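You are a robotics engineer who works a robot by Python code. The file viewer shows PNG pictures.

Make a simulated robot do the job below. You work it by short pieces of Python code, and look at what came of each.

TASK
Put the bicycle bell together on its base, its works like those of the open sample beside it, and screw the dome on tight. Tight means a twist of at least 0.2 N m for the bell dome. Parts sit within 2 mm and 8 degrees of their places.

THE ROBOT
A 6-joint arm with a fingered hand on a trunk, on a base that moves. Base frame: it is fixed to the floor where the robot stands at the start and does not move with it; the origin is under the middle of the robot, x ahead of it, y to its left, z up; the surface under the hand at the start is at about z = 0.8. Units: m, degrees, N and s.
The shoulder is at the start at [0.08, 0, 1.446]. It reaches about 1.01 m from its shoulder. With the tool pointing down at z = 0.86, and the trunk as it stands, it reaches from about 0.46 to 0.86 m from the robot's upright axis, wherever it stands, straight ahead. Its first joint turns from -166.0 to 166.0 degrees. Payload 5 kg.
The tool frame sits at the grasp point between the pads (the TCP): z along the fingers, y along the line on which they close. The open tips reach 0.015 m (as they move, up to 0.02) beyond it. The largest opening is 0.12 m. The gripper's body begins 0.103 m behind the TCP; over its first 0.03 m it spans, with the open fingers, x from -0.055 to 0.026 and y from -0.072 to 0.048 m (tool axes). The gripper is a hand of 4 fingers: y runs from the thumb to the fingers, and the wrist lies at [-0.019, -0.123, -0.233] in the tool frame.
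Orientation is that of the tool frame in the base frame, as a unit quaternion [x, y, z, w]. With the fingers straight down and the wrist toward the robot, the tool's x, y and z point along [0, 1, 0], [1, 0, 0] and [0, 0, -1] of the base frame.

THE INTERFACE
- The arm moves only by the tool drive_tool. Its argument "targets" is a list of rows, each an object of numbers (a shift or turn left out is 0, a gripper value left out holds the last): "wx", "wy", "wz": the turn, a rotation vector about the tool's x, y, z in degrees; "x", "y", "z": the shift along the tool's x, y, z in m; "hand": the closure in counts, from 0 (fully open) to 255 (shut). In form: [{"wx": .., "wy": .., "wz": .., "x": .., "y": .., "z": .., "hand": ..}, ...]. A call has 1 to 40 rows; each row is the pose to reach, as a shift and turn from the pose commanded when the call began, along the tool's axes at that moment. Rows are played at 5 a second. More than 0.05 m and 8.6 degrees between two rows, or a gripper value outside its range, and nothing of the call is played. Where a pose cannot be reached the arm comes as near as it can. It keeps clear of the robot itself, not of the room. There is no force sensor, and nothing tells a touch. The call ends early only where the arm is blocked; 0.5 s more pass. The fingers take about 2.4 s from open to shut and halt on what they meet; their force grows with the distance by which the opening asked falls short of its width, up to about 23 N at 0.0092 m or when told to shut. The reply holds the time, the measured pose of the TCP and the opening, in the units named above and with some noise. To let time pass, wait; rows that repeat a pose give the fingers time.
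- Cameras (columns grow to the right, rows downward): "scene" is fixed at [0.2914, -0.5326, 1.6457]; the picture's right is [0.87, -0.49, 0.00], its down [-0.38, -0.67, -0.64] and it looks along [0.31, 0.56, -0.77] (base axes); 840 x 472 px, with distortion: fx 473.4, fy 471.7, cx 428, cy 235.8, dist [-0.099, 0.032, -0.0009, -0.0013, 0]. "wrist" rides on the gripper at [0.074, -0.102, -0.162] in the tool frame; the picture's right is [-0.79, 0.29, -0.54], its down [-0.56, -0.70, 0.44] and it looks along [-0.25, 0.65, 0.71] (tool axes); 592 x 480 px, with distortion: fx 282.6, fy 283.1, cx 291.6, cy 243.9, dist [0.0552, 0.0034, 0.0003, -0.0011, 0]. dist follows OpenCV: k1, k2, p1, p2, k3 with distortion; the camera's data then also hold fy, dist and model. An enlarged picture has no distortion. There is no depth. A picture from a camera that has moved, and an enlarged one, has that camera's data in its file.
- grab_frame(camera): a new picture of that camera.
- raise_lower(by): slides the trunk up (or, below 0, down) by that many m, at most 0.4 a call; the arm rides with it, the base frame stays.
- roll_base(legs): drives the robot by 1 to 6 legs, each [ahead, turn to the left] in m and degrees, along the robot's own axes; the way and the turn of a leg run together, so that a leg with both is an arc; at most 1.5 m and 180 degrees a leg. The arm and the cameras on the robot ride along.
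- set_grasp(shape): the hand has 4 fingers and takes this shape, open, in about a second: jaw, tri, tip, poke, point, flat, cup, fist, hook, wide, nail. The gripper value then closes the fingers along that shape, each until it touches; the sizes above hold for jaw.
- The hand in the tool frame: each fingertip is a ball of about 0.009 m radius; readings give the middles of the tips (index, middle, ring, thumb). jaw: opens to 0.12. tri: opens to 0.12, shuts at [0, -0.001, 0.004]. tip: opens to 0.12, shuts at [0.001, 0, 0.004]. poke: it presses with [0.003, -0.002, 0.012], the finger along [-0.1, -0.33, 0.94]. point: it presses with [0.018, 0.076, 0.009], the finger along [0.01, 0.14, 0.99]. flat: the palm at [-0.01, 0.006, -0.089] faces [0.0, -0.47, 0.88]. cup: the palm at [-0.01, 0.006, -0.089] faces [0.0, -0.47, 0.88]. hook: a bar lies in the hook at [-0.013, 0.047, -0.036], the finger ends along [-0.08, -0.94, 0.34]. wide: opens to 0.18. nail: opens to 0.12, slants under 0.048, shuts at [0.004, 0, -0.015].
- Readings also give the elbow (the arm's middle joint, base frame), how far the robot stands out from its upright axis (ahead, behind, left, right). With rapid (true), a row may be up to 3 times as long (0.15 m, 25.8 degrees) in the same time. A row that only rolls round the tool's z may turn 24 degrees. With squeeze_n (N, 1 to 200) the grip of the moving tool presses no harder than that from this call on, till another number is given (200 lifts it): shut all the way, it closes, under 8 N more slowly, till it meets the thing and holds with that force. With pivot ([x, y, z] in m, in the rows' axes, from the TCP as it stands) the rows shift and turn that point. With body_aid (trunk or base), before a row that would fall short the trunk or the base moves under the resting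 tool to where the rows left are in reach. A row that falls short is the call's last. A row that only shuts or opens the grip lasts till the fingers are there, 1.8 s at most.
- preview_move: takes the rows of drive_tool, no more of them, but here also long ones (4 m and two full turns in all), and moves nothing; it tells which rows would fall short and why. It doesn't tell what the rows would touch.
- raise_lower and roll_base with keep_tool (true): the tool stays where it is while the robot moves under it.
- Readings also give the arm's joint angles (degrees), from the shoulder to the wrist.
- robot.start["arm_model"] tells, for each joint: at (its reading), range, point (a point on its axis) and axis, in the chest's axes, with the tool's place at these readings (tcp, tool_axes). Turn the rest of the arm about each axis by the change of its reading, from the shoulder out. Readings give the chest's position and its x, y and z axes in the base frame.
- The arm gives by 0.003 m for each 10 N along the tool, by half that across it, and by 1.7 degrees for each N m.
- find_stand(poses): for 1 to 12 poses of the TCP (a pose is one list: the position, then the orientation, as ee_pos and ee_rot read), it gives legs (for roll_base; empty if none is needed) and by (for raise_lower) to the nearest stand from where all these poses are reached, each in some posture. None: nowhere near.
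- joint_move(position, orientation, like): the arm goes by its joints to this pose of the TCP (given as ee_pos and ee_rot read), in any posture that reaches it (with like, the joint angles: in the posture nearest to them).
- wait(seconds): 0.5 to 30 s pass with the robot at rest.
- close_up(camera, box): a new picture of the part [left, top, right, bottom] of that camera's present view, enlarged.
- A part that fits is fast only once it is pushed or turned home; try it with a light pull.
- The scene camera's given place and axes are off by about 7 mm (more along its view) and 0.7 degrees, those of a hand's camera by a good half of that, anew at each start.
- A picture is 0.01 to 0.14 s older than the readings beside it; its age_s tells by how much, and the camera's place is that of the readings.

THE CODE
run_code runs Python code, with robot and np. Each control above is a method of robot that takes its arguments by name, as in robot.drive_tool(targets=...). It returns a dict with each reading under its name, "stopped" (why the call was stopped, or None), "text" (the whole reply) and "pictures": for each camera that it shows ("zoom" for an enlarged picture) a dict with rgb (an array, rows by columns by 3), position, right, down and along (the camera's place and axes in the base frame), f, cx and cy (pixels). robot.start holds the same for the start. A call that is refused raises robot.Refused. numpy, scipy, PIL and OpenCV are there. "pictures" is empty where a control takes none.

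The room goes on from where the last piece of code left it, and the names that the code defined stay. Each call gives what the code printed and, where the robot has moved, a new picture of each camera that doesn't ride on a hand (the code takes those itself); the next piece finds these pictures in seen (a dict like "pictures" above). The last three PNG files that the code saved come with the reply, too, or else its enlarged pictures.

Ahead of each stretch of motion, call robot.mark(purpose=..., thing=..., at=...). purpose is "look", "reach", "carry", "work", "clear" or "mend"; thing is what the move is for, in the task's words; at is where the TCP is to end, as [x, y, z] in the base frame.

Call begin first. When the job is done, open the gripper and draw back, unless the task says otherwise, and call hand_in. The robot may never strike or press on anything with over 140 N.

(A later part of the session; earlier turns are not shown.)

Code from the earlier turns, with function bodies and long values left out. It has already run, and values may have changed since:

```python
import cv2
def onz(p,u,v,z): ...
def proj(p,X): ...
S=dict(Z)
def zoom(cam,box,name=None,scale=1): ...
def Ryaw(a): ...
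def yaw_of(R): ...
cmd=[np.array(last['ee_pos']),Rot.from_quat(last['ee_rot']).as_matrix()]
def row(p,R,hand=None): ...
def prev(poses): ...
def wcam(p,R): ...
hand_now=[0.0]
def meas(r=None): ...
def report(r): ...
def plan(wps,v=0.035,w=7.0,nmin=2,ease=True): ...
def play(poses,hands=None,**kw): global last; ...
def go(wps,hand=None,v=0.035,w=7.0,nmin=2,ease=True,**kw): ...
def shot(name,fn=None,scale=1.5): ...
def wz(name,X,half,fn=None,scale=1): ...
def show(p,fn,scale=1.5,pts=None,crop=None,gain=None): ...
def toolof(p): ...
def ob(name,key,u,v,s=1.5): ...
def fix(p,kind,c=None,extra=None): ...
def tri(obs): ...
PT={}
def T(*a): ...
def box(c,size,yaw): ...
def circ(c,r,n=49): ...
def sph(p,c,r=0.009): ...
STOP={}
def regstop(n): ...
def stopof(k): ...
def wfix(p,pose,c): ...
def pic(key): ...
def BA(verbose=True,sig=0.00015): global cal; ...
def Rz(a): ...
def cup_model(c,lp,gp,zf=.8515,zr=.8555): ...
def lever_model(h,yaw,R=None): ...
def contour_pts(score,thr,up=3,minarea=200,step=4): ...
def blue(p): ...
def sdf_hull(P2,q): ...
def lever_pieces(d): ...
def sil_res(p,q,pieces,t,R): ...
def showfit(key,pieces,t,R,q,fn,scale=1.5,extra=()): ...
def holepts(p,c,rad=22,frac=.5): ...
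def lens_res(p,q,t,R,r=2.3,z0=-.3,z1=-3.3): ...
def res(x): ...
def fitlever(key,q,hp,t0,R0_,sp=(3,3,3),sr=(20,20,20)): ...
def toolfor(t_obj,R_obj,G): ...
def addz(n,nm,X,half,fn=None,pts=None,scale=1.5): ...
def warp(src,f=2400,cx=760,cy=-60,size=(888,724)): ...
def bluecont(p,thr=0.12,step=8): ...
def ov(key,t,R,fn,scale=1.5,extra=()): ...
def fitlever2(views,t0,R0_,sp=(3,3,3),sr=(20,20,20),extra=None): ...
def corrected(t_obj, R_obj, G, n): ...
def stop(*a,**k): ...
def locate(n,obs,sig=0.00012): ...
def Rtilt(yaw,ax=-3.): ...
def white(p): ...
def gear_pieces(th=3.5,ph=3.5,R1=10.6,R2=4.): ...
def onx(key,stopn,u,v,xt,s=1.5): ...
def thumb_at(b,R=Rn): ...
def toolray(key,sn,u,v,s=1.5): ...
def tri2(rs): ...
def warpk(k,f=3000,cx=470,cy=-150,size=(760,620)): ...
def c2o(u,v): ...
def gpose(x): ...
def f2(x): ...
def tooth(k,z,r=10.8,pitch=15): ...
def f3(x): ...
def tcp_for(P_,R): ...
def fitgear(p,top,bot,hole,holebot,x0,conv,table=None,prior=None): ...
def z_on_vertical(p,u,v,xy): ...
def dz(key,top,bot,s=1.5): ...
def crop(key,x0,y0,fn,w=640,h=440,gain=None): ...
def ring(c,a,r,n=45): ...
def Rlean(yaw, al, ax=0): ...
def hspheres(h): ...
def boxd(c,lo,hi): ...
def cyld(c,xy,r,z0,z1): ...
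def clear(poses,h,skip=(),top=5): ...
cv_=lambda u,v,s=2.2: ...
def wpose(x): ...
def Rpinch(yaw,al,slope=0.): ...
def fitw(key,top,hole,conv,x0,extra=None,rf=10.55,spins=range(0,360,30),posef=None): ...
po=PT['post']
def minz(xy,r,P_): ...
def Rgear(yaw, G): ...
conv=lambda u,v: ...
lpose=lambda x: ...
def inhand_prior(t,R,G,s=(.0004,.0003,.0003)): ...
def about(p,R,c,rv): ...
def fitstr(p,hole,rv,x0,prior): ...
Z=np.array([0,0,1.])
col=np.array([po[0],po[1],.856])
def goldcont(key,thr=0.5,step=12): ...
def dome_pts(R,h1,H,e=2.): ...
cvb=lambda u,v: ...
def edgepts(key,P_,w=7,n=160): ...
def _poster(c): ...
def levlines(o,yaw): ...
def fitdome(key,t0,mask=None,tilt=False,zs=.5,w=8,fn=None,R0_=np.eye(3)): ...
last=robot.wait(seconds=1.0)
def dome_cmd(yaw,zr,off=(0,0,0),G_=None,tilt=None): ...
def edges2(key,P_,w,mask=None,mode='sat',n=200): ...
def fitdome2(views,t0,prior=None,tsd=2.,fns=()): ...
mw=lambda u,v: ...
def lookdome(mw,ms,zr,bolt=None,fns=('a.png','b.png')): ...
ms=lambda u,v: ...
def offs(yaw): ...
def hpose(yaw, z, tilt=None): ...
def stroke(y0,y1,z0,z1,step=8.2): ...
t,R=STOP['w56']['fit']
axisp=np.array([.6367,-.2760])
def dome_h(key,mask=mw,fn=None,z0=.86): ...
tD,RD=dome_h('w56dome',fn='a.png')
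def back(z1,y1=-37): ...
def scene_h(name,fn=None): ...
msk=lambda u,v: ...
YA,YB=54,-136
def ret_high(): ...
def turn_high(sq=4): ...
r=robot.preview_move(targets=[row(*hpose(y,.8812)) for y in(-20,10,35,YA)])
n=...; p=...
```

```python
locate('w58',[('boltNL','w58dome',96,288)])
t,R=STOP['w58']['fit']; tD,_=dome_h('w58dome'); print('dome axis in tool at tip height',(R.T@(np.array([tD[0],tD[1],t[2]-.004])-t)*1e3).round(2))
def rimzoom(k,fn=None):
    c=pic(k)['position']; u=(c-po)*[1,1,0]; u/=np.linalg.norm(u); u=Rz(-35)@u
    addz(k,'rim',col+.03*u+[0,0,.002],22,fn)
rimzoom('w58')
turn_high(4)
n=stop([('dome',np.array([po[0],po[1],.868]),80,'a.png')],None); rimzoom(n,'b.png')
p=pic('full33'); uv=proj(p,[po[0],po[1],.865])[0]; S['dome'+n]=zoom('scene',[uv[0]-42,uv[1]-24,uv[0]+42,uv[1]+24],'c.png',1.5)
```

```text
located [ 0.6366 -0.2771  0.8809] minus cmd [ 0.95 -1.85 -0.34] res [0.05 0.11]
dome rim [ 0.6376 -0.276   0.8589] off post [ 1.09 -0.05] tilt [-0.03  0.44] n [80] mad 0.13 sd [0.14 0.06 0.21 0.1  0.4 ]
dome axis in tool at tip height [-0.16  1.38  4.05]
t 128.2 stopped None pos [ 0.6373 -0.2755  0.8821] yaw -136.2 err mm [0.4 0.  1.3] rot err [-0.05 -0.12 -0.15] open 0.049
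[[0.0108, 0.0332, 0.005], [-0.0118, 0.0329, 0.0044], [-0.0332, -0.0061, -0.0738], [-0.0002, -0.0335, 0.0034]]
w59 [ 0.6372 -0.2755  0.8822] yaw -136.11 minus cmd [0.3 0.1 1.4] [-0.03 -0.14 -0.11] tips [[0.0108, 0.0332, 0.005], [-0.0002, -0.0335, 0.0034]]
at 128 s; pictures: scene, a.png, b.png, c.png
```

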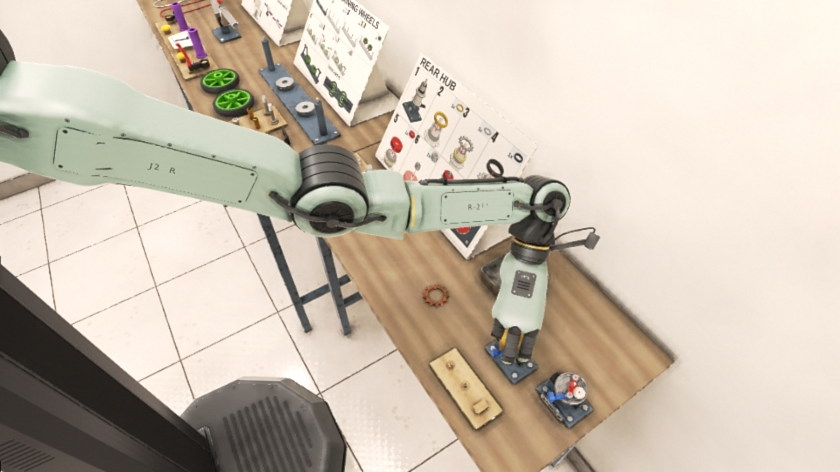

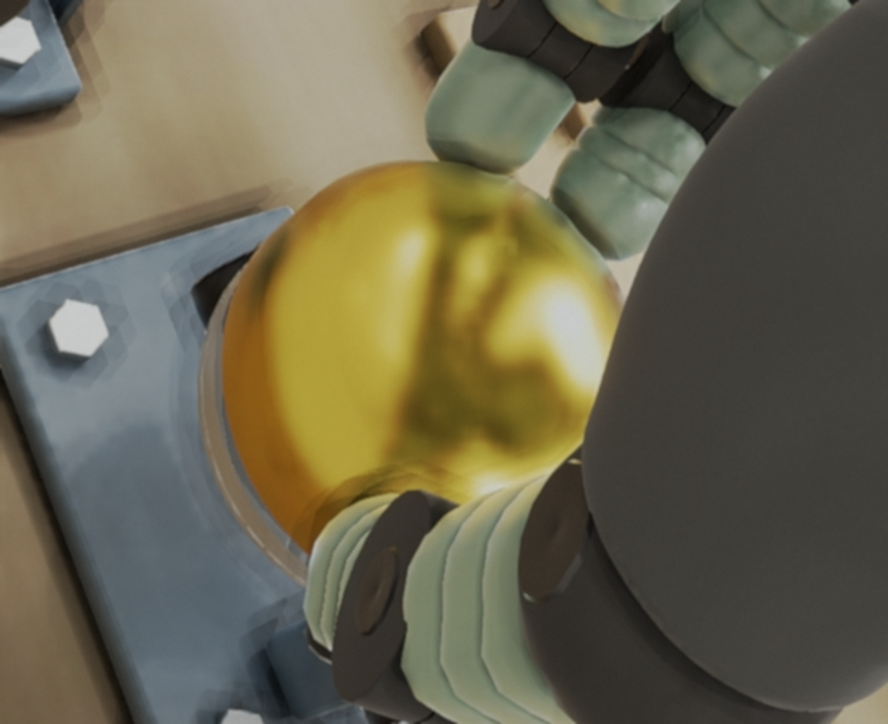

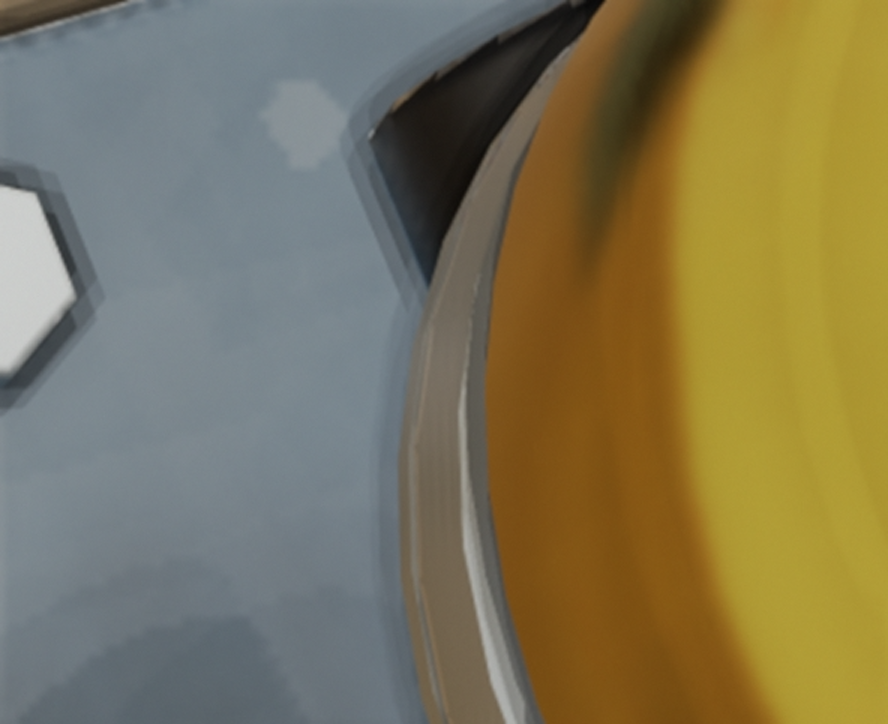

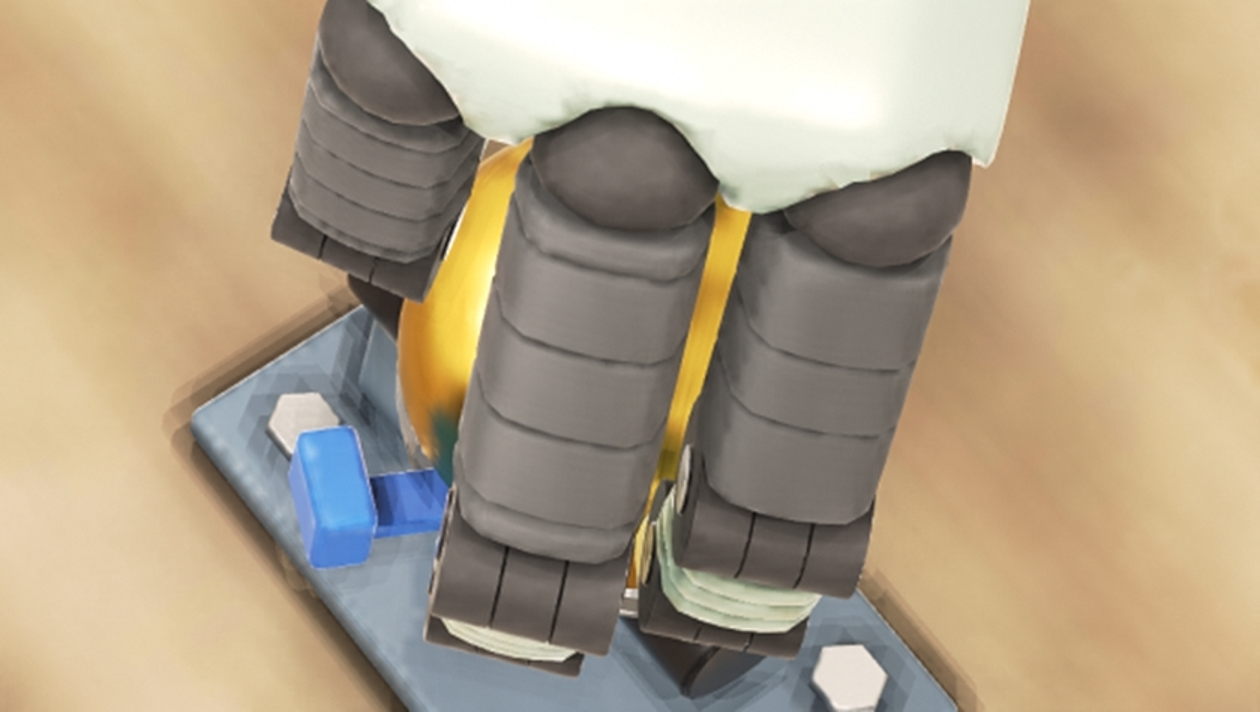

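```python
def gap(k):
    p=pic(k+'rim'); im=cv2.GaussianBlur(np.asarray(p['rgb']).astype(np.float32),(0,0),.8); o=[]
    for v in range(270,400,5):
        rw=im[v]; sat=(rw[:,0]-rw[:,2])/(rw[:,0]+1); idx=np.where(sat>.55)[0]; idx=idx[idx>150]
        if not len(idx): continue
        i=idx[0]; s=rw[:,2]; g=-np.gradient(rw[:,2]-.5*rw[:,0]); j=i-3+g[i-3:i+3].argmax(); sub=lambda g,j:j+.5*(g[j-1]-g[j+1])/(g[j-1]-2*g[j]+g[j+1])
        ud=sub(g,j)
        # outer silhouette of the cup: blue plate -> brownish wall
        g2=np.gradient(rw[:,0]-rw[:,2]); a_=max(i-80,1); j2=a_+g2[a_:i-25].argmax(); uc=sub(g2,j2)
        Xd=onz(p,ud,v,.856); Xc=onz(p,uc,v,.8512); dr=(Xd-p['position']); er=(Xd-po)*[1,1,0]; er/=np.linalg.norm(er); kk=(dr@er)/dr[2]
        o.append(((30e-3+(np.linalg.norm((Xc-po)[:2])-29e-3)-np.linalg.norm((Xd-po)[:2]))/kk*1e3,ud-uc))
    o=np.array(o); print(k,'gap %.2f mm (sd %.2f, n %d) px %.1f'%(np.median(o[:,0]),o[:,0].std(),len(o),np.median(o[:,1]))); return np.median(o[:,0])
GAP=[gap('w56'),gap('w59')]
def offs(yaw): return np.array([np.interp(yaw,[-140,-60,-37,10,60],[-.0005,.0001,-.0002,-.0003,-.0003]),np.interp(yaw,[-140,-60,-37,10,60],[.0002,.0006,.0008,.0012,.0016]),0])
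def cycle(sq=4):
    ret_high(); turn_high(sq)
    n=stop([('dome',np.array([po[0],po[1],.868]),80,'a.png')],None); rimzoom(n,'b.png'); GAP.append(gap(n))
    p=pic('full33'); uv=proj(p,[po[0],po[1],.865])[0]; S['dome'+n]=zoom('scene',[uv[0]-42,uv[1]-24,uv[0]+42,uv[1]+24],'c.png',1.5)
    return n
n=cycle()
```

```text
w56 gap 5.63 mm (sd 0.08, n 26) px 69.3
w59 gap 5.27 mm (sd 0.07, n 26) px 61.0
t 134.7 stopped None pos [ 0.6349 -0.2745  0.8811] yaw 54.0 err mm [-0.7  0.2 -0.1] rot err [ 0.28 -0.09  0.  ] open 0.0634
t 141.1 stopped None pos [ 0.6367 -0.2767  0.8818] yaw -135.9 err mm [ 0.  -1.1  1. ] rot err [-0.24 -0.29  0.1 ] open 0.048
[[0.0109, 0.0308, 0.0054], [-0.0119, 0.0329, 0.0037], [-0.0327, -0.0064, -0.0743], [0.0001, -0.0351, 0.0036]]
w60 [ 0.6362 -0.2764  0.8819] yaw -135.90 minus cmd [-0.5 -0.8  1.1] [-0.19 -0.3   0.11] tips [[0.0109, 0.0308, 0.0054], [0.0001, -0.0351, 0.0036]]
w60 gap 4.85 mm (sd 0.09, n 26) px 57.6
at 141 s; pictures: scene, a.png, b.png, c.png
```

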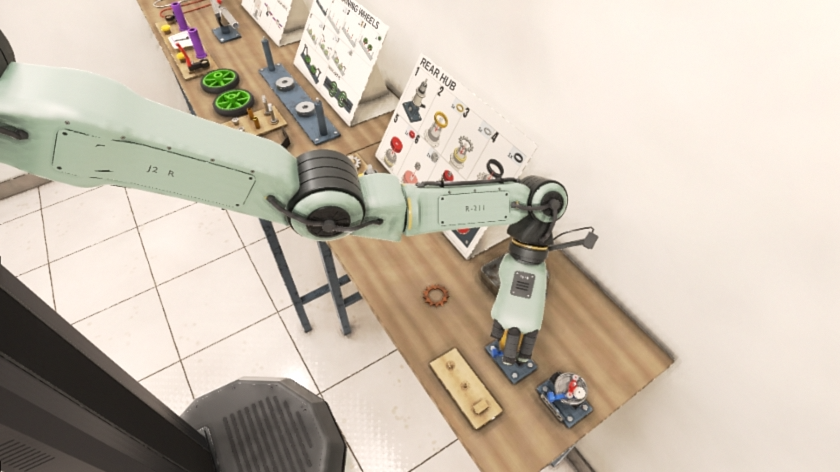

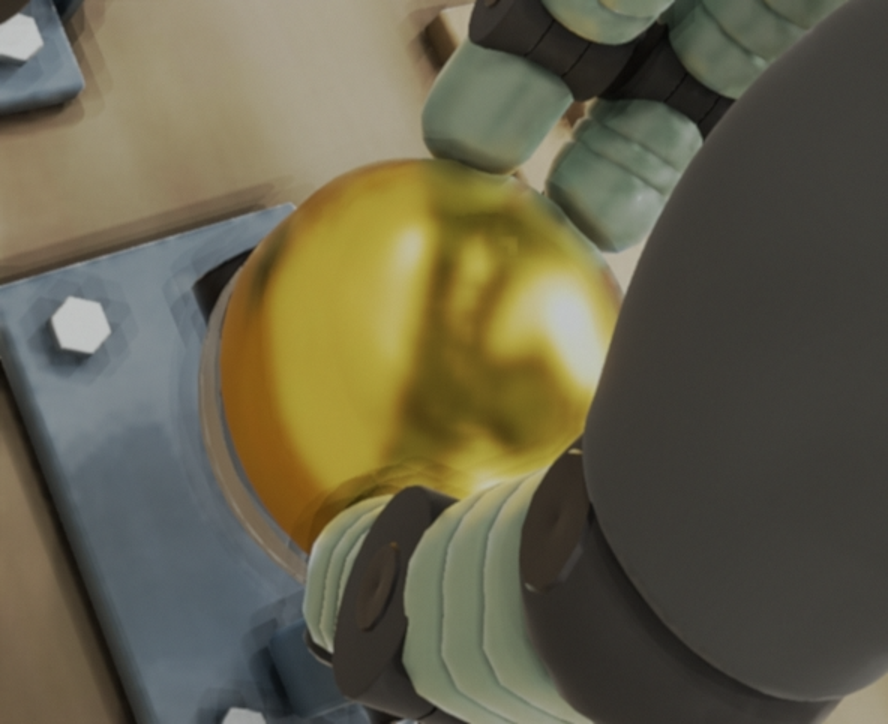

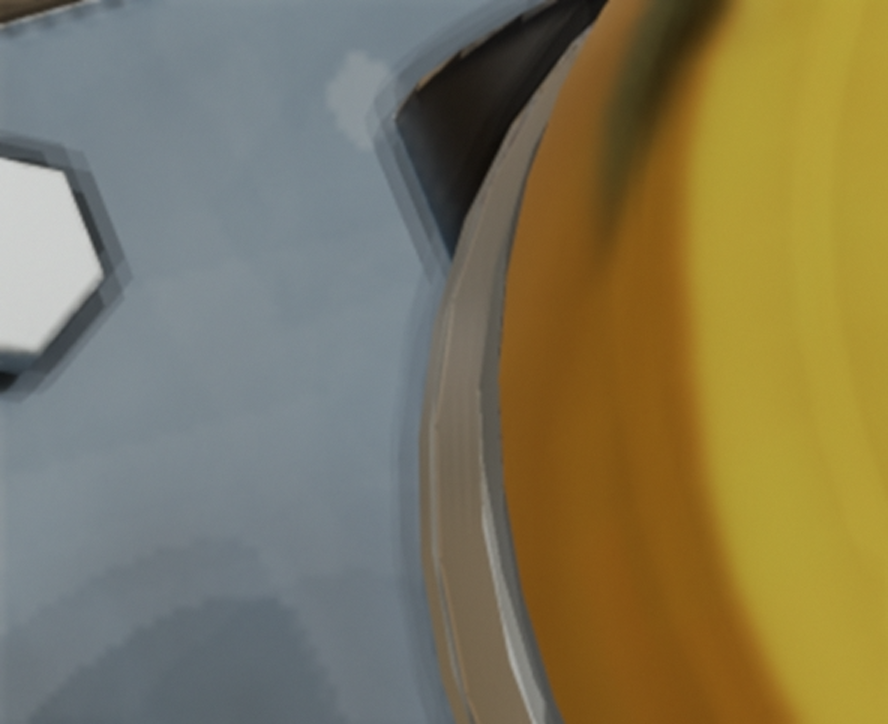

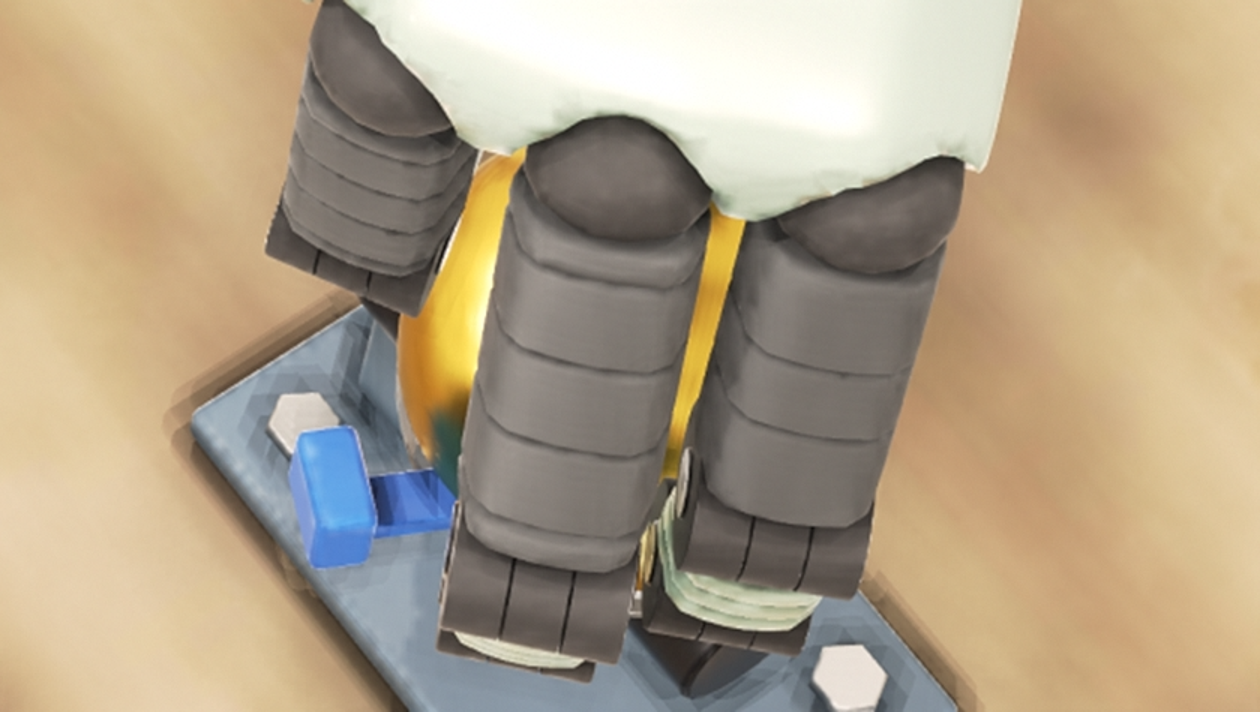

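```python
n=cycle(); print(last['chest_position'] if 'chest_position' in last else [l for l in last['text'].split('\n') if 'chest' in l or 'joint' in l])
```

```text
t 147.7 stopped None pos [ 0.6357 -0.2757  0.8811] yaw 54.1 err mm [ 0.1 -1.  -0.1] rot err [ 0.24 -0.2   0.11] open 0.0639
t 154.0 stopped None pos [ 0.6363 -0.2761  0.8827] yaw -136.3 err mm [-0.4 -0.5  1.9] rot err [ 0.01 -0.27 -0.3 ] open 0.0466
[[0.0108, 0.0316, 0.0044], [-0.0112, 0.033, 0.0048], [-0.0331, -0.0065, -0.0736], [0.0002, -0.0337, 0.0041]]
w61 [ 0.6363 -0.2759  0.8823] yaw -136.27 minus cmd [-0.4 -0.3  1.5] [ 0.07 -0.32 -0.27] tips [[0.0108, 0.0316, 0.0044], [0.0002, -0.0337, 0.0041]]
w61 gap 4.43 mm (sd 0.08, n 26) px 53.9
['joint angles: [15.2, 48.2, 0.0, 32.9, -32.8, -101.0, 120.5]', "joints allow a turn about the tool's z of: [0.0, -210.0]", 'chest position: [-0.0006, 0.0015, 1.446]', 'chest axes: [[1.0, -0.0001, 0.0004], [0.0001, 1.0, -0.0001], [-0.0004, 0.0001, 1.0]]']
at 154 s; pictures: scene, a.png, b.png, c.png
```

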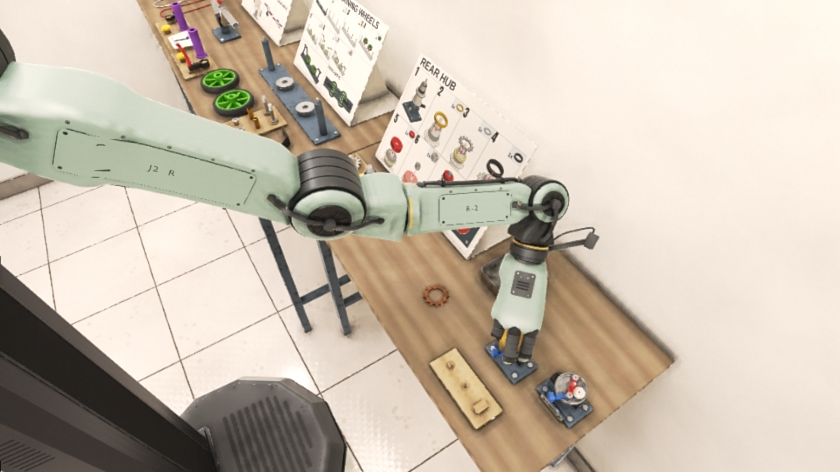

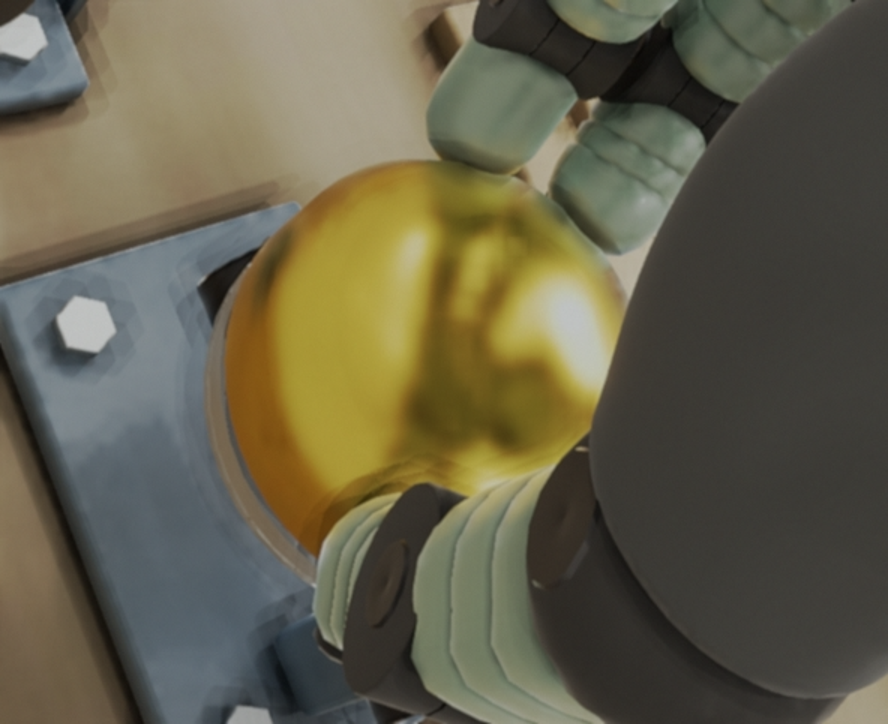

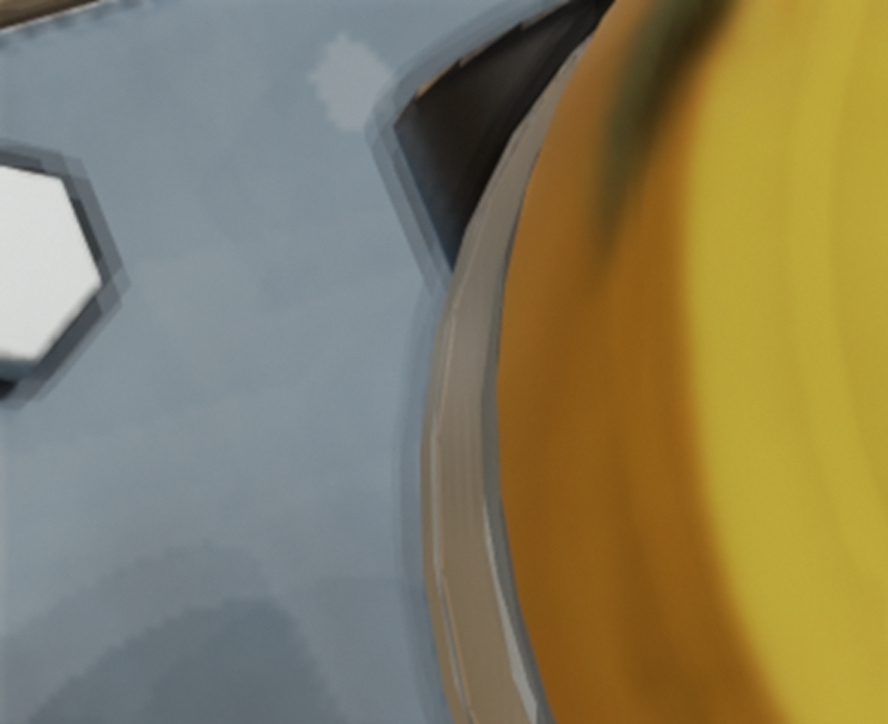

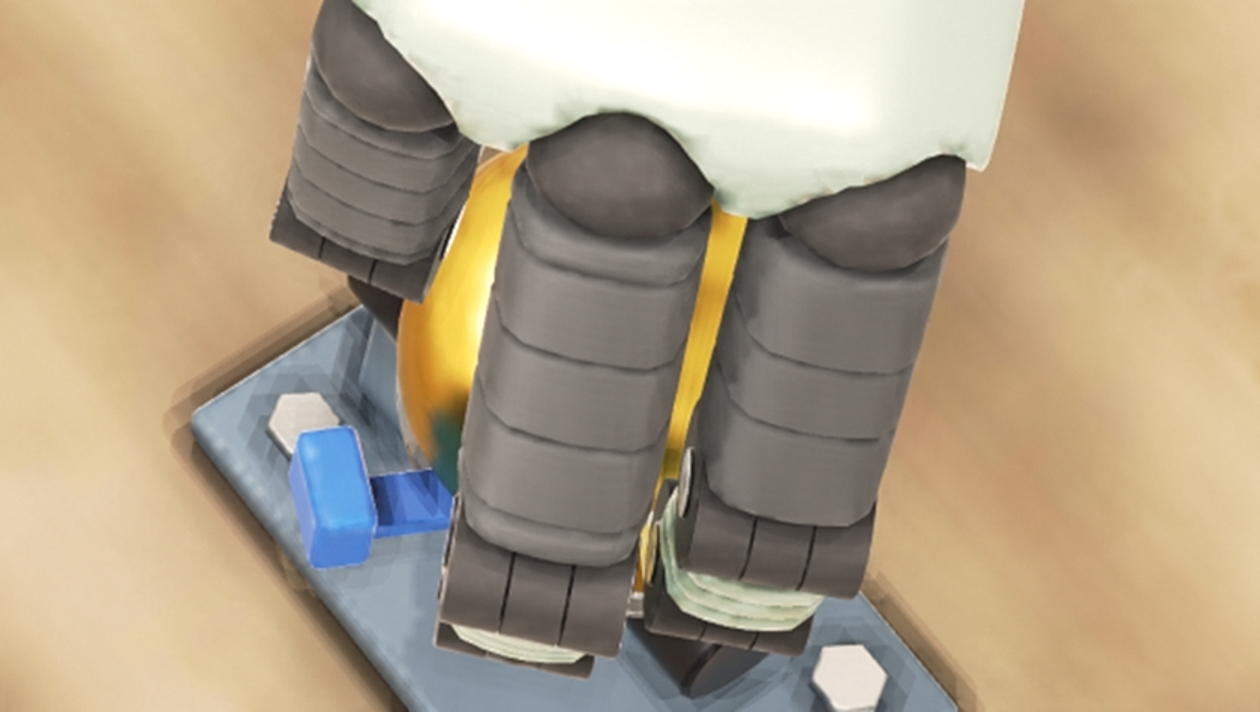

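```python
n=cycle()
```

```text
t 160.4 stopped None pos [ 0.6354 -0.275   0.882 ] yaw 54.0 err mm [-0.2 -0.3  0.8] rot err [ 0.1  -0.27 -0.  ] open 0.0637
t 166.9 stopped None pos [ 0.6363 -0.2756  0.8812] yaw -136.0 err mm [-0.4 -0.   0.4] rot err [ 0.04  0.09 -0.05] open 0.0483
[[0.0114, 0.031, 0.004], [-0.0112, 0.0321, 0.0049], [-0.0328, -0.0063, -0.0738], [0.0013, -0.0351, 0.0034]]
w62 [ 0.6362 -0.2762  0.8816] yaw -136.03 minus cmd [-0.5 -0.7  0.8] [ 0.08  0.13 -0.04] tips [[0.0114, 0.031, 0.004], [0.0013, -0.0351, 0.0034]]
w62 gap 4.05 mm (sd 0.06, n 26) px 52.5
at 167 s; pictures: scene, a.png, b.png, c.png
```

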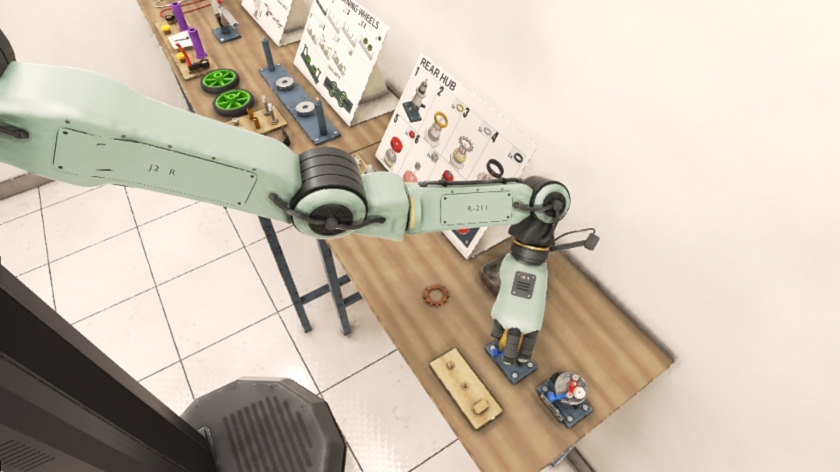

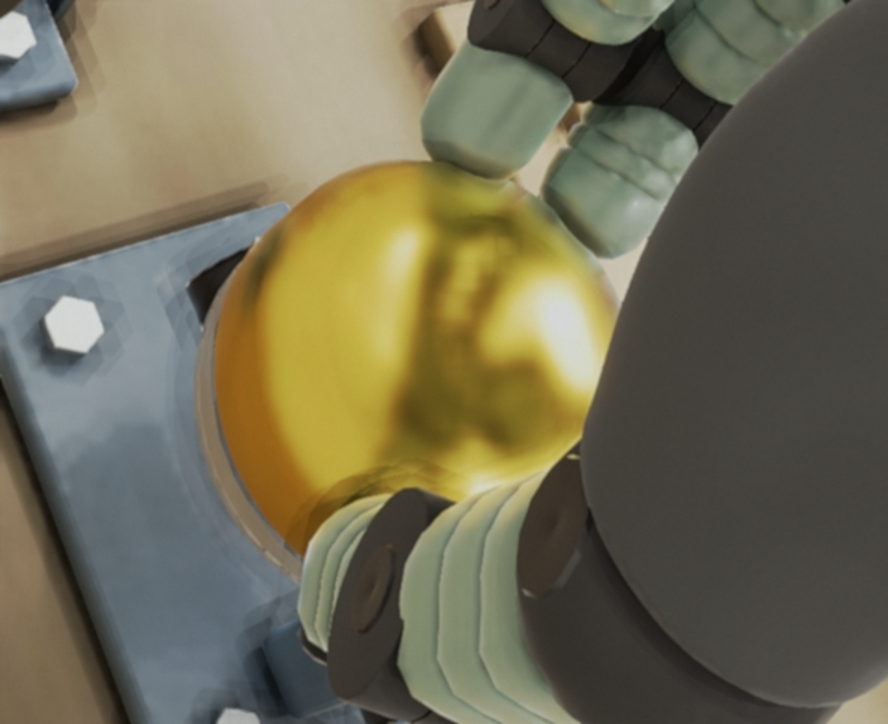

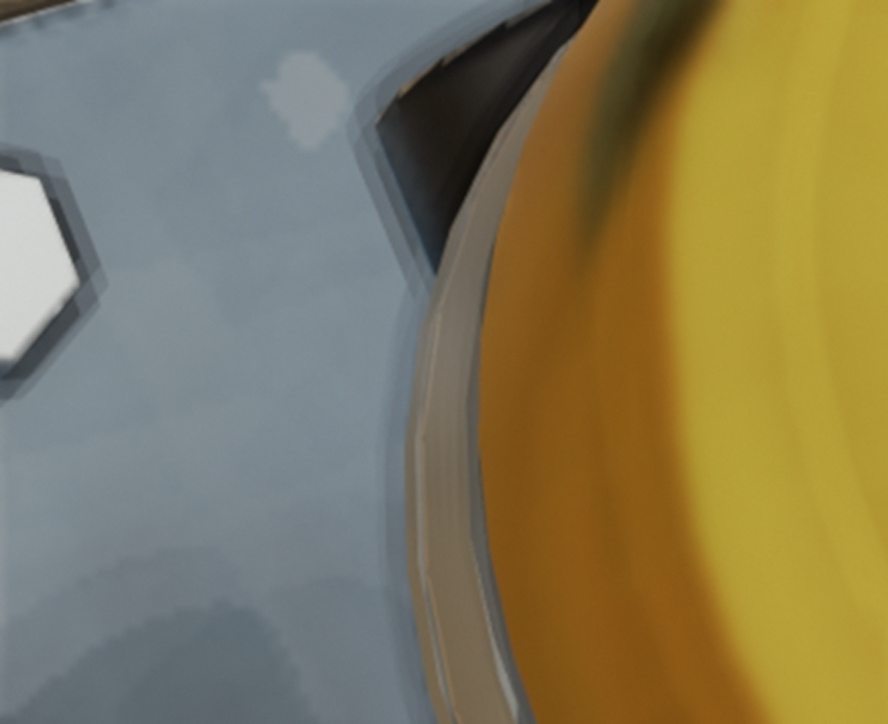

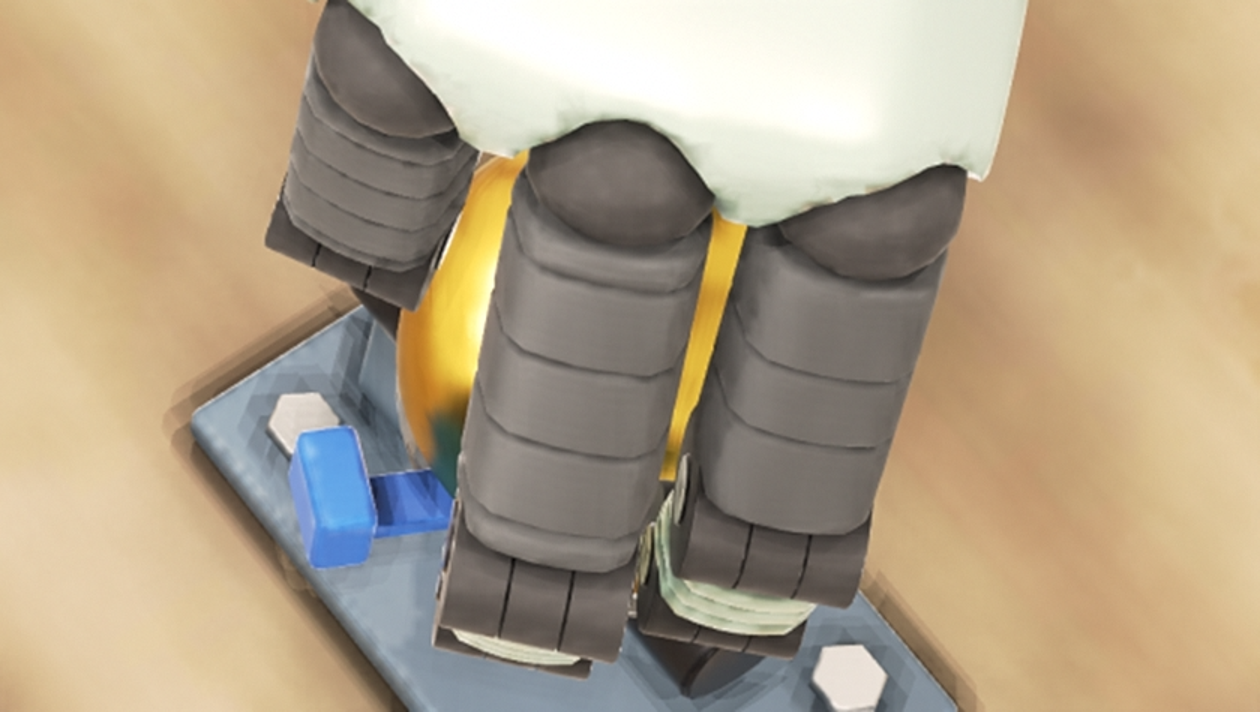

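```python
n=cycle()
```

```text
t 173.5 stopped None pos [ 0.6362 -0.2746  0.8803] yaw 54.0 err mm [ 0.6  0.1 -0.9] rot err [ 0.24 -0.19 -0.  ] open 0.0628
t 179.9 stopped None pos [ 0.637  -0.2752  0.8828] yaw -136.1 err mm [0.3 0.4 2. ] rot err [-0.21  0.08 -0.05] open 0.0484
[[0.011, 0.0313, 0.004], [-0.0126, 0.0312, 0.0047], [-0.0326, -0.0067, -0.0738], [-0.0003, -0.0346, 0.0022]]
w63 [ 0.6369 -0.2753  0.8826] yaw -136.02 minus cmd [0.2 0.3 1.8] [-0.13  0.03 -0.02] tips [[0.011, 0.0313, 0.004], [-0.0003, -0.0346, 0.0022]]
w63 gap 3.52 mm (sd 0.05, n 26) px 48.6
at 180 s; pictures: scene, a.png, b.png, c.png
```

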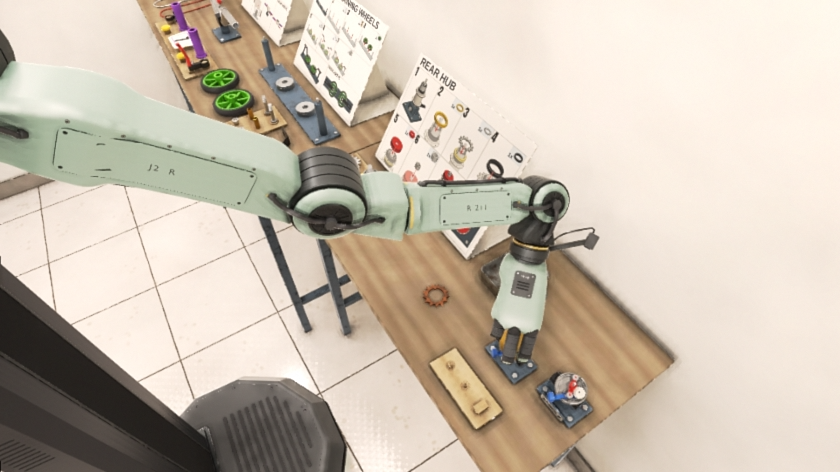

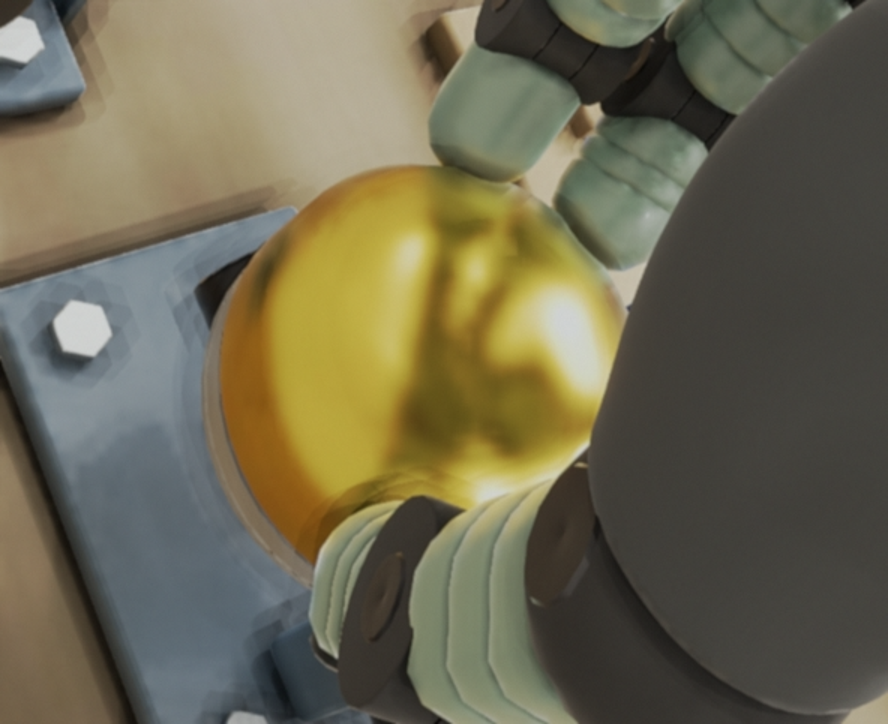

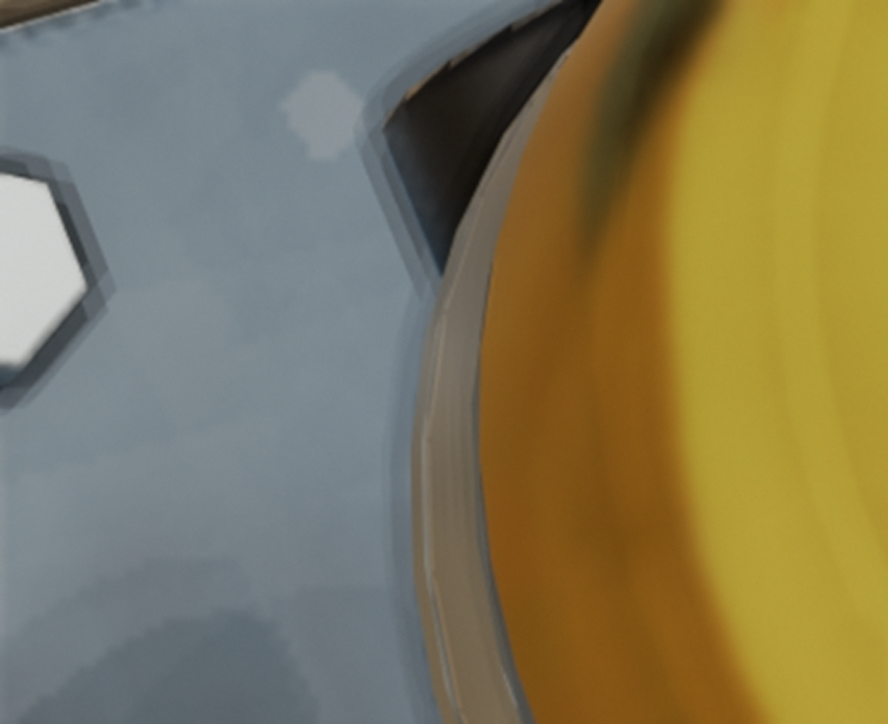

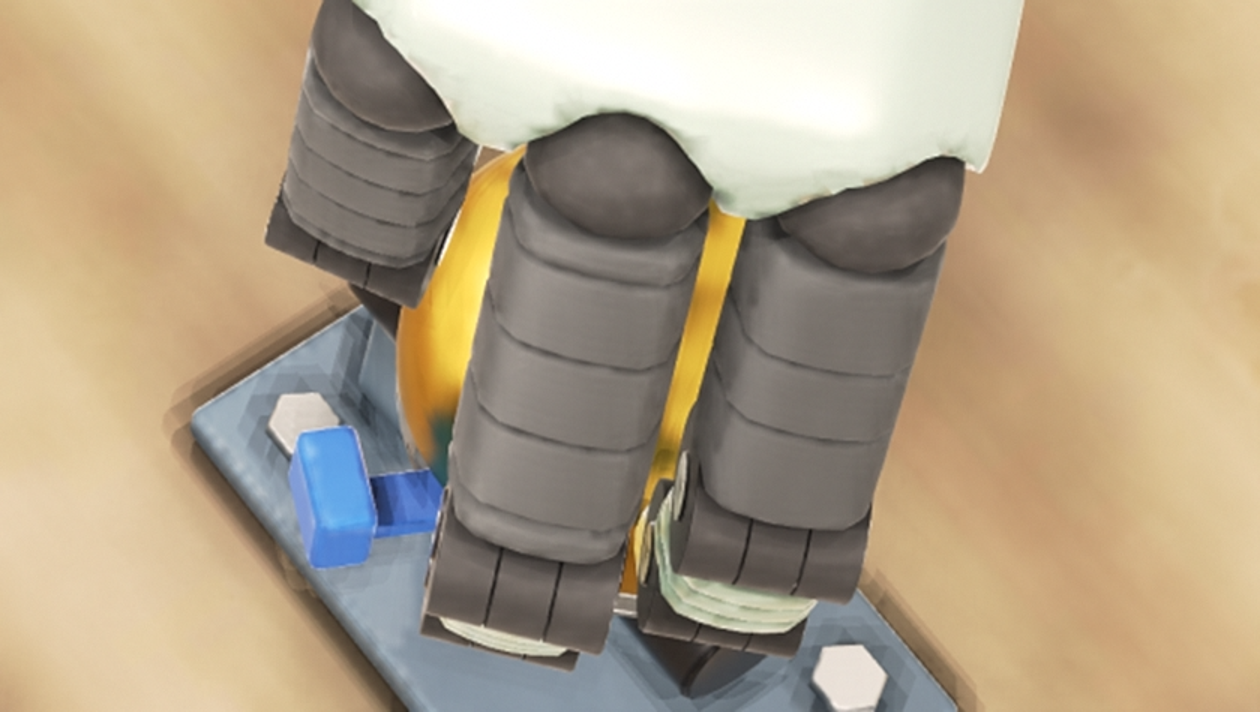

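```python
n=cycle()
```

```text
t 186.6 stopped None pos [ 0.6358 -0.2752  0.8806] yaw 54.3 err mm [ 0.2 -0.5 -0.6] rot err [ 0.24 -0.2   0.25] open 0.0624
t 192.8 stopped None pos [ 0.6368 -0.2748  0.8809] yaw -136.2 err mm [0.1 0.8 0.1] rot err [-0.2  -0.18 -0.15] open 0.0458
[[0.0114, 0.032, 0.0049], [-0.011, 0.0317, 0.0055], [-0.0335, -0.0072, -0.0735], [-0.0013, -0.0342, 0.0041]]
w64 [ 0.6361 -0.2749  0.8813] yaw -136.06 minus cmd [-0.5  0.7  0.5] [-0.16 -0.19 -0.05] tips [[0.0114, 0.032, 0.0049], [-0.0013, -0.0342, 0.0041]]
w64 gap 3.03 mm (sd 0.09, n 26) px 43.7
at 193 s; pictures: scene, a.png, b.png, c.png
```

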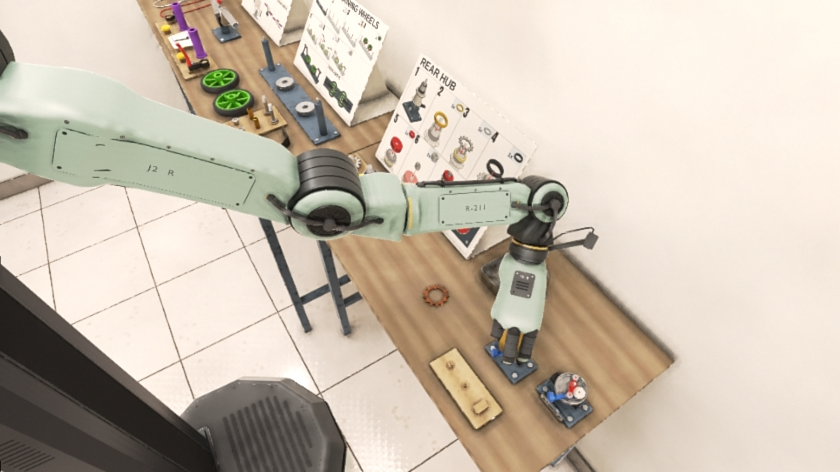

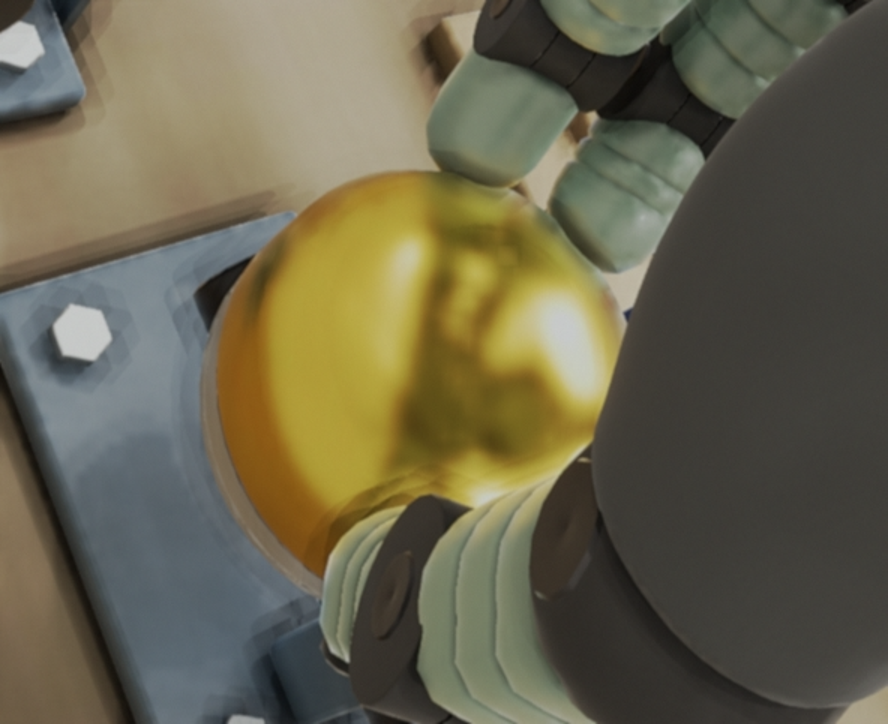

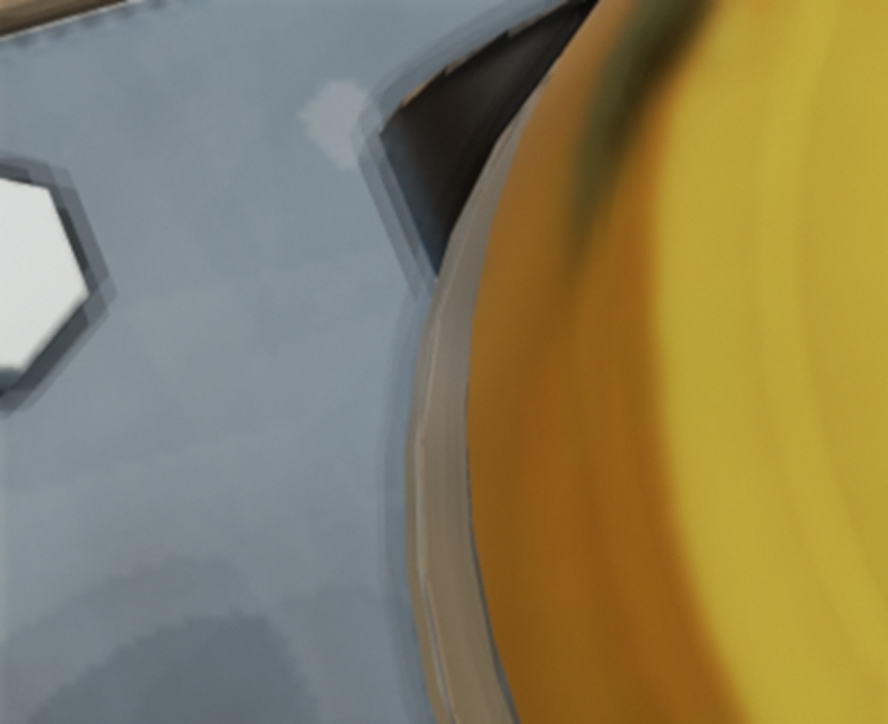

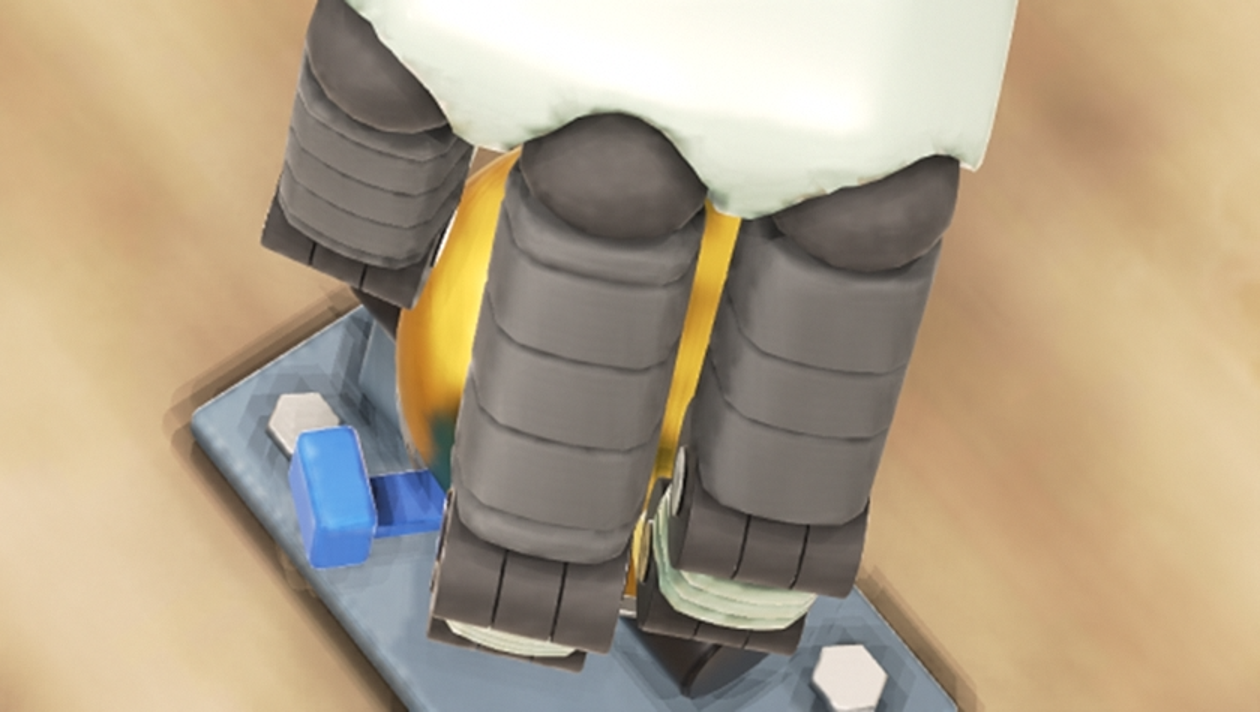

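```python
n=cycle()
```

```text
t 199.4 stopped None pos [ 0.636  -0.2747  0.8802] yaw 54.0 err mm [ 0.4  0.  -1. ] rot err [ 0.24 -0.19 -0.  ] open 0.0628
t 205.8 stopped None pos [ 0.6365 -0.2757  0.8819] yaw -136.2 err mm [-0.2 -0.1  1.1] rot err [-0.3  -0.14 -0.15] open 0.0466
[[0.0104, 0.0307, 0.0049], [-0.0109, 0.0319, 0.0052], [-0.0331, -0.0058, -0.0739], [-0.0003, -0.0335, 0.0029]]
w65 [ 0.6365 -0.2762  0.882 ] yaw -136.13 minus cmd [-0.2 -0.7  1.2] [-0.3  -0.15 -0.12] tips [[0.0104, 0.0307, 0.0049], [-0.0003, -0.0335, 0.0029]]
w65 gap 2.76 mm (sd 0.04, n 26) px 41.8
at 206 s; pictures: scene, a.png, b.png, c.png
```

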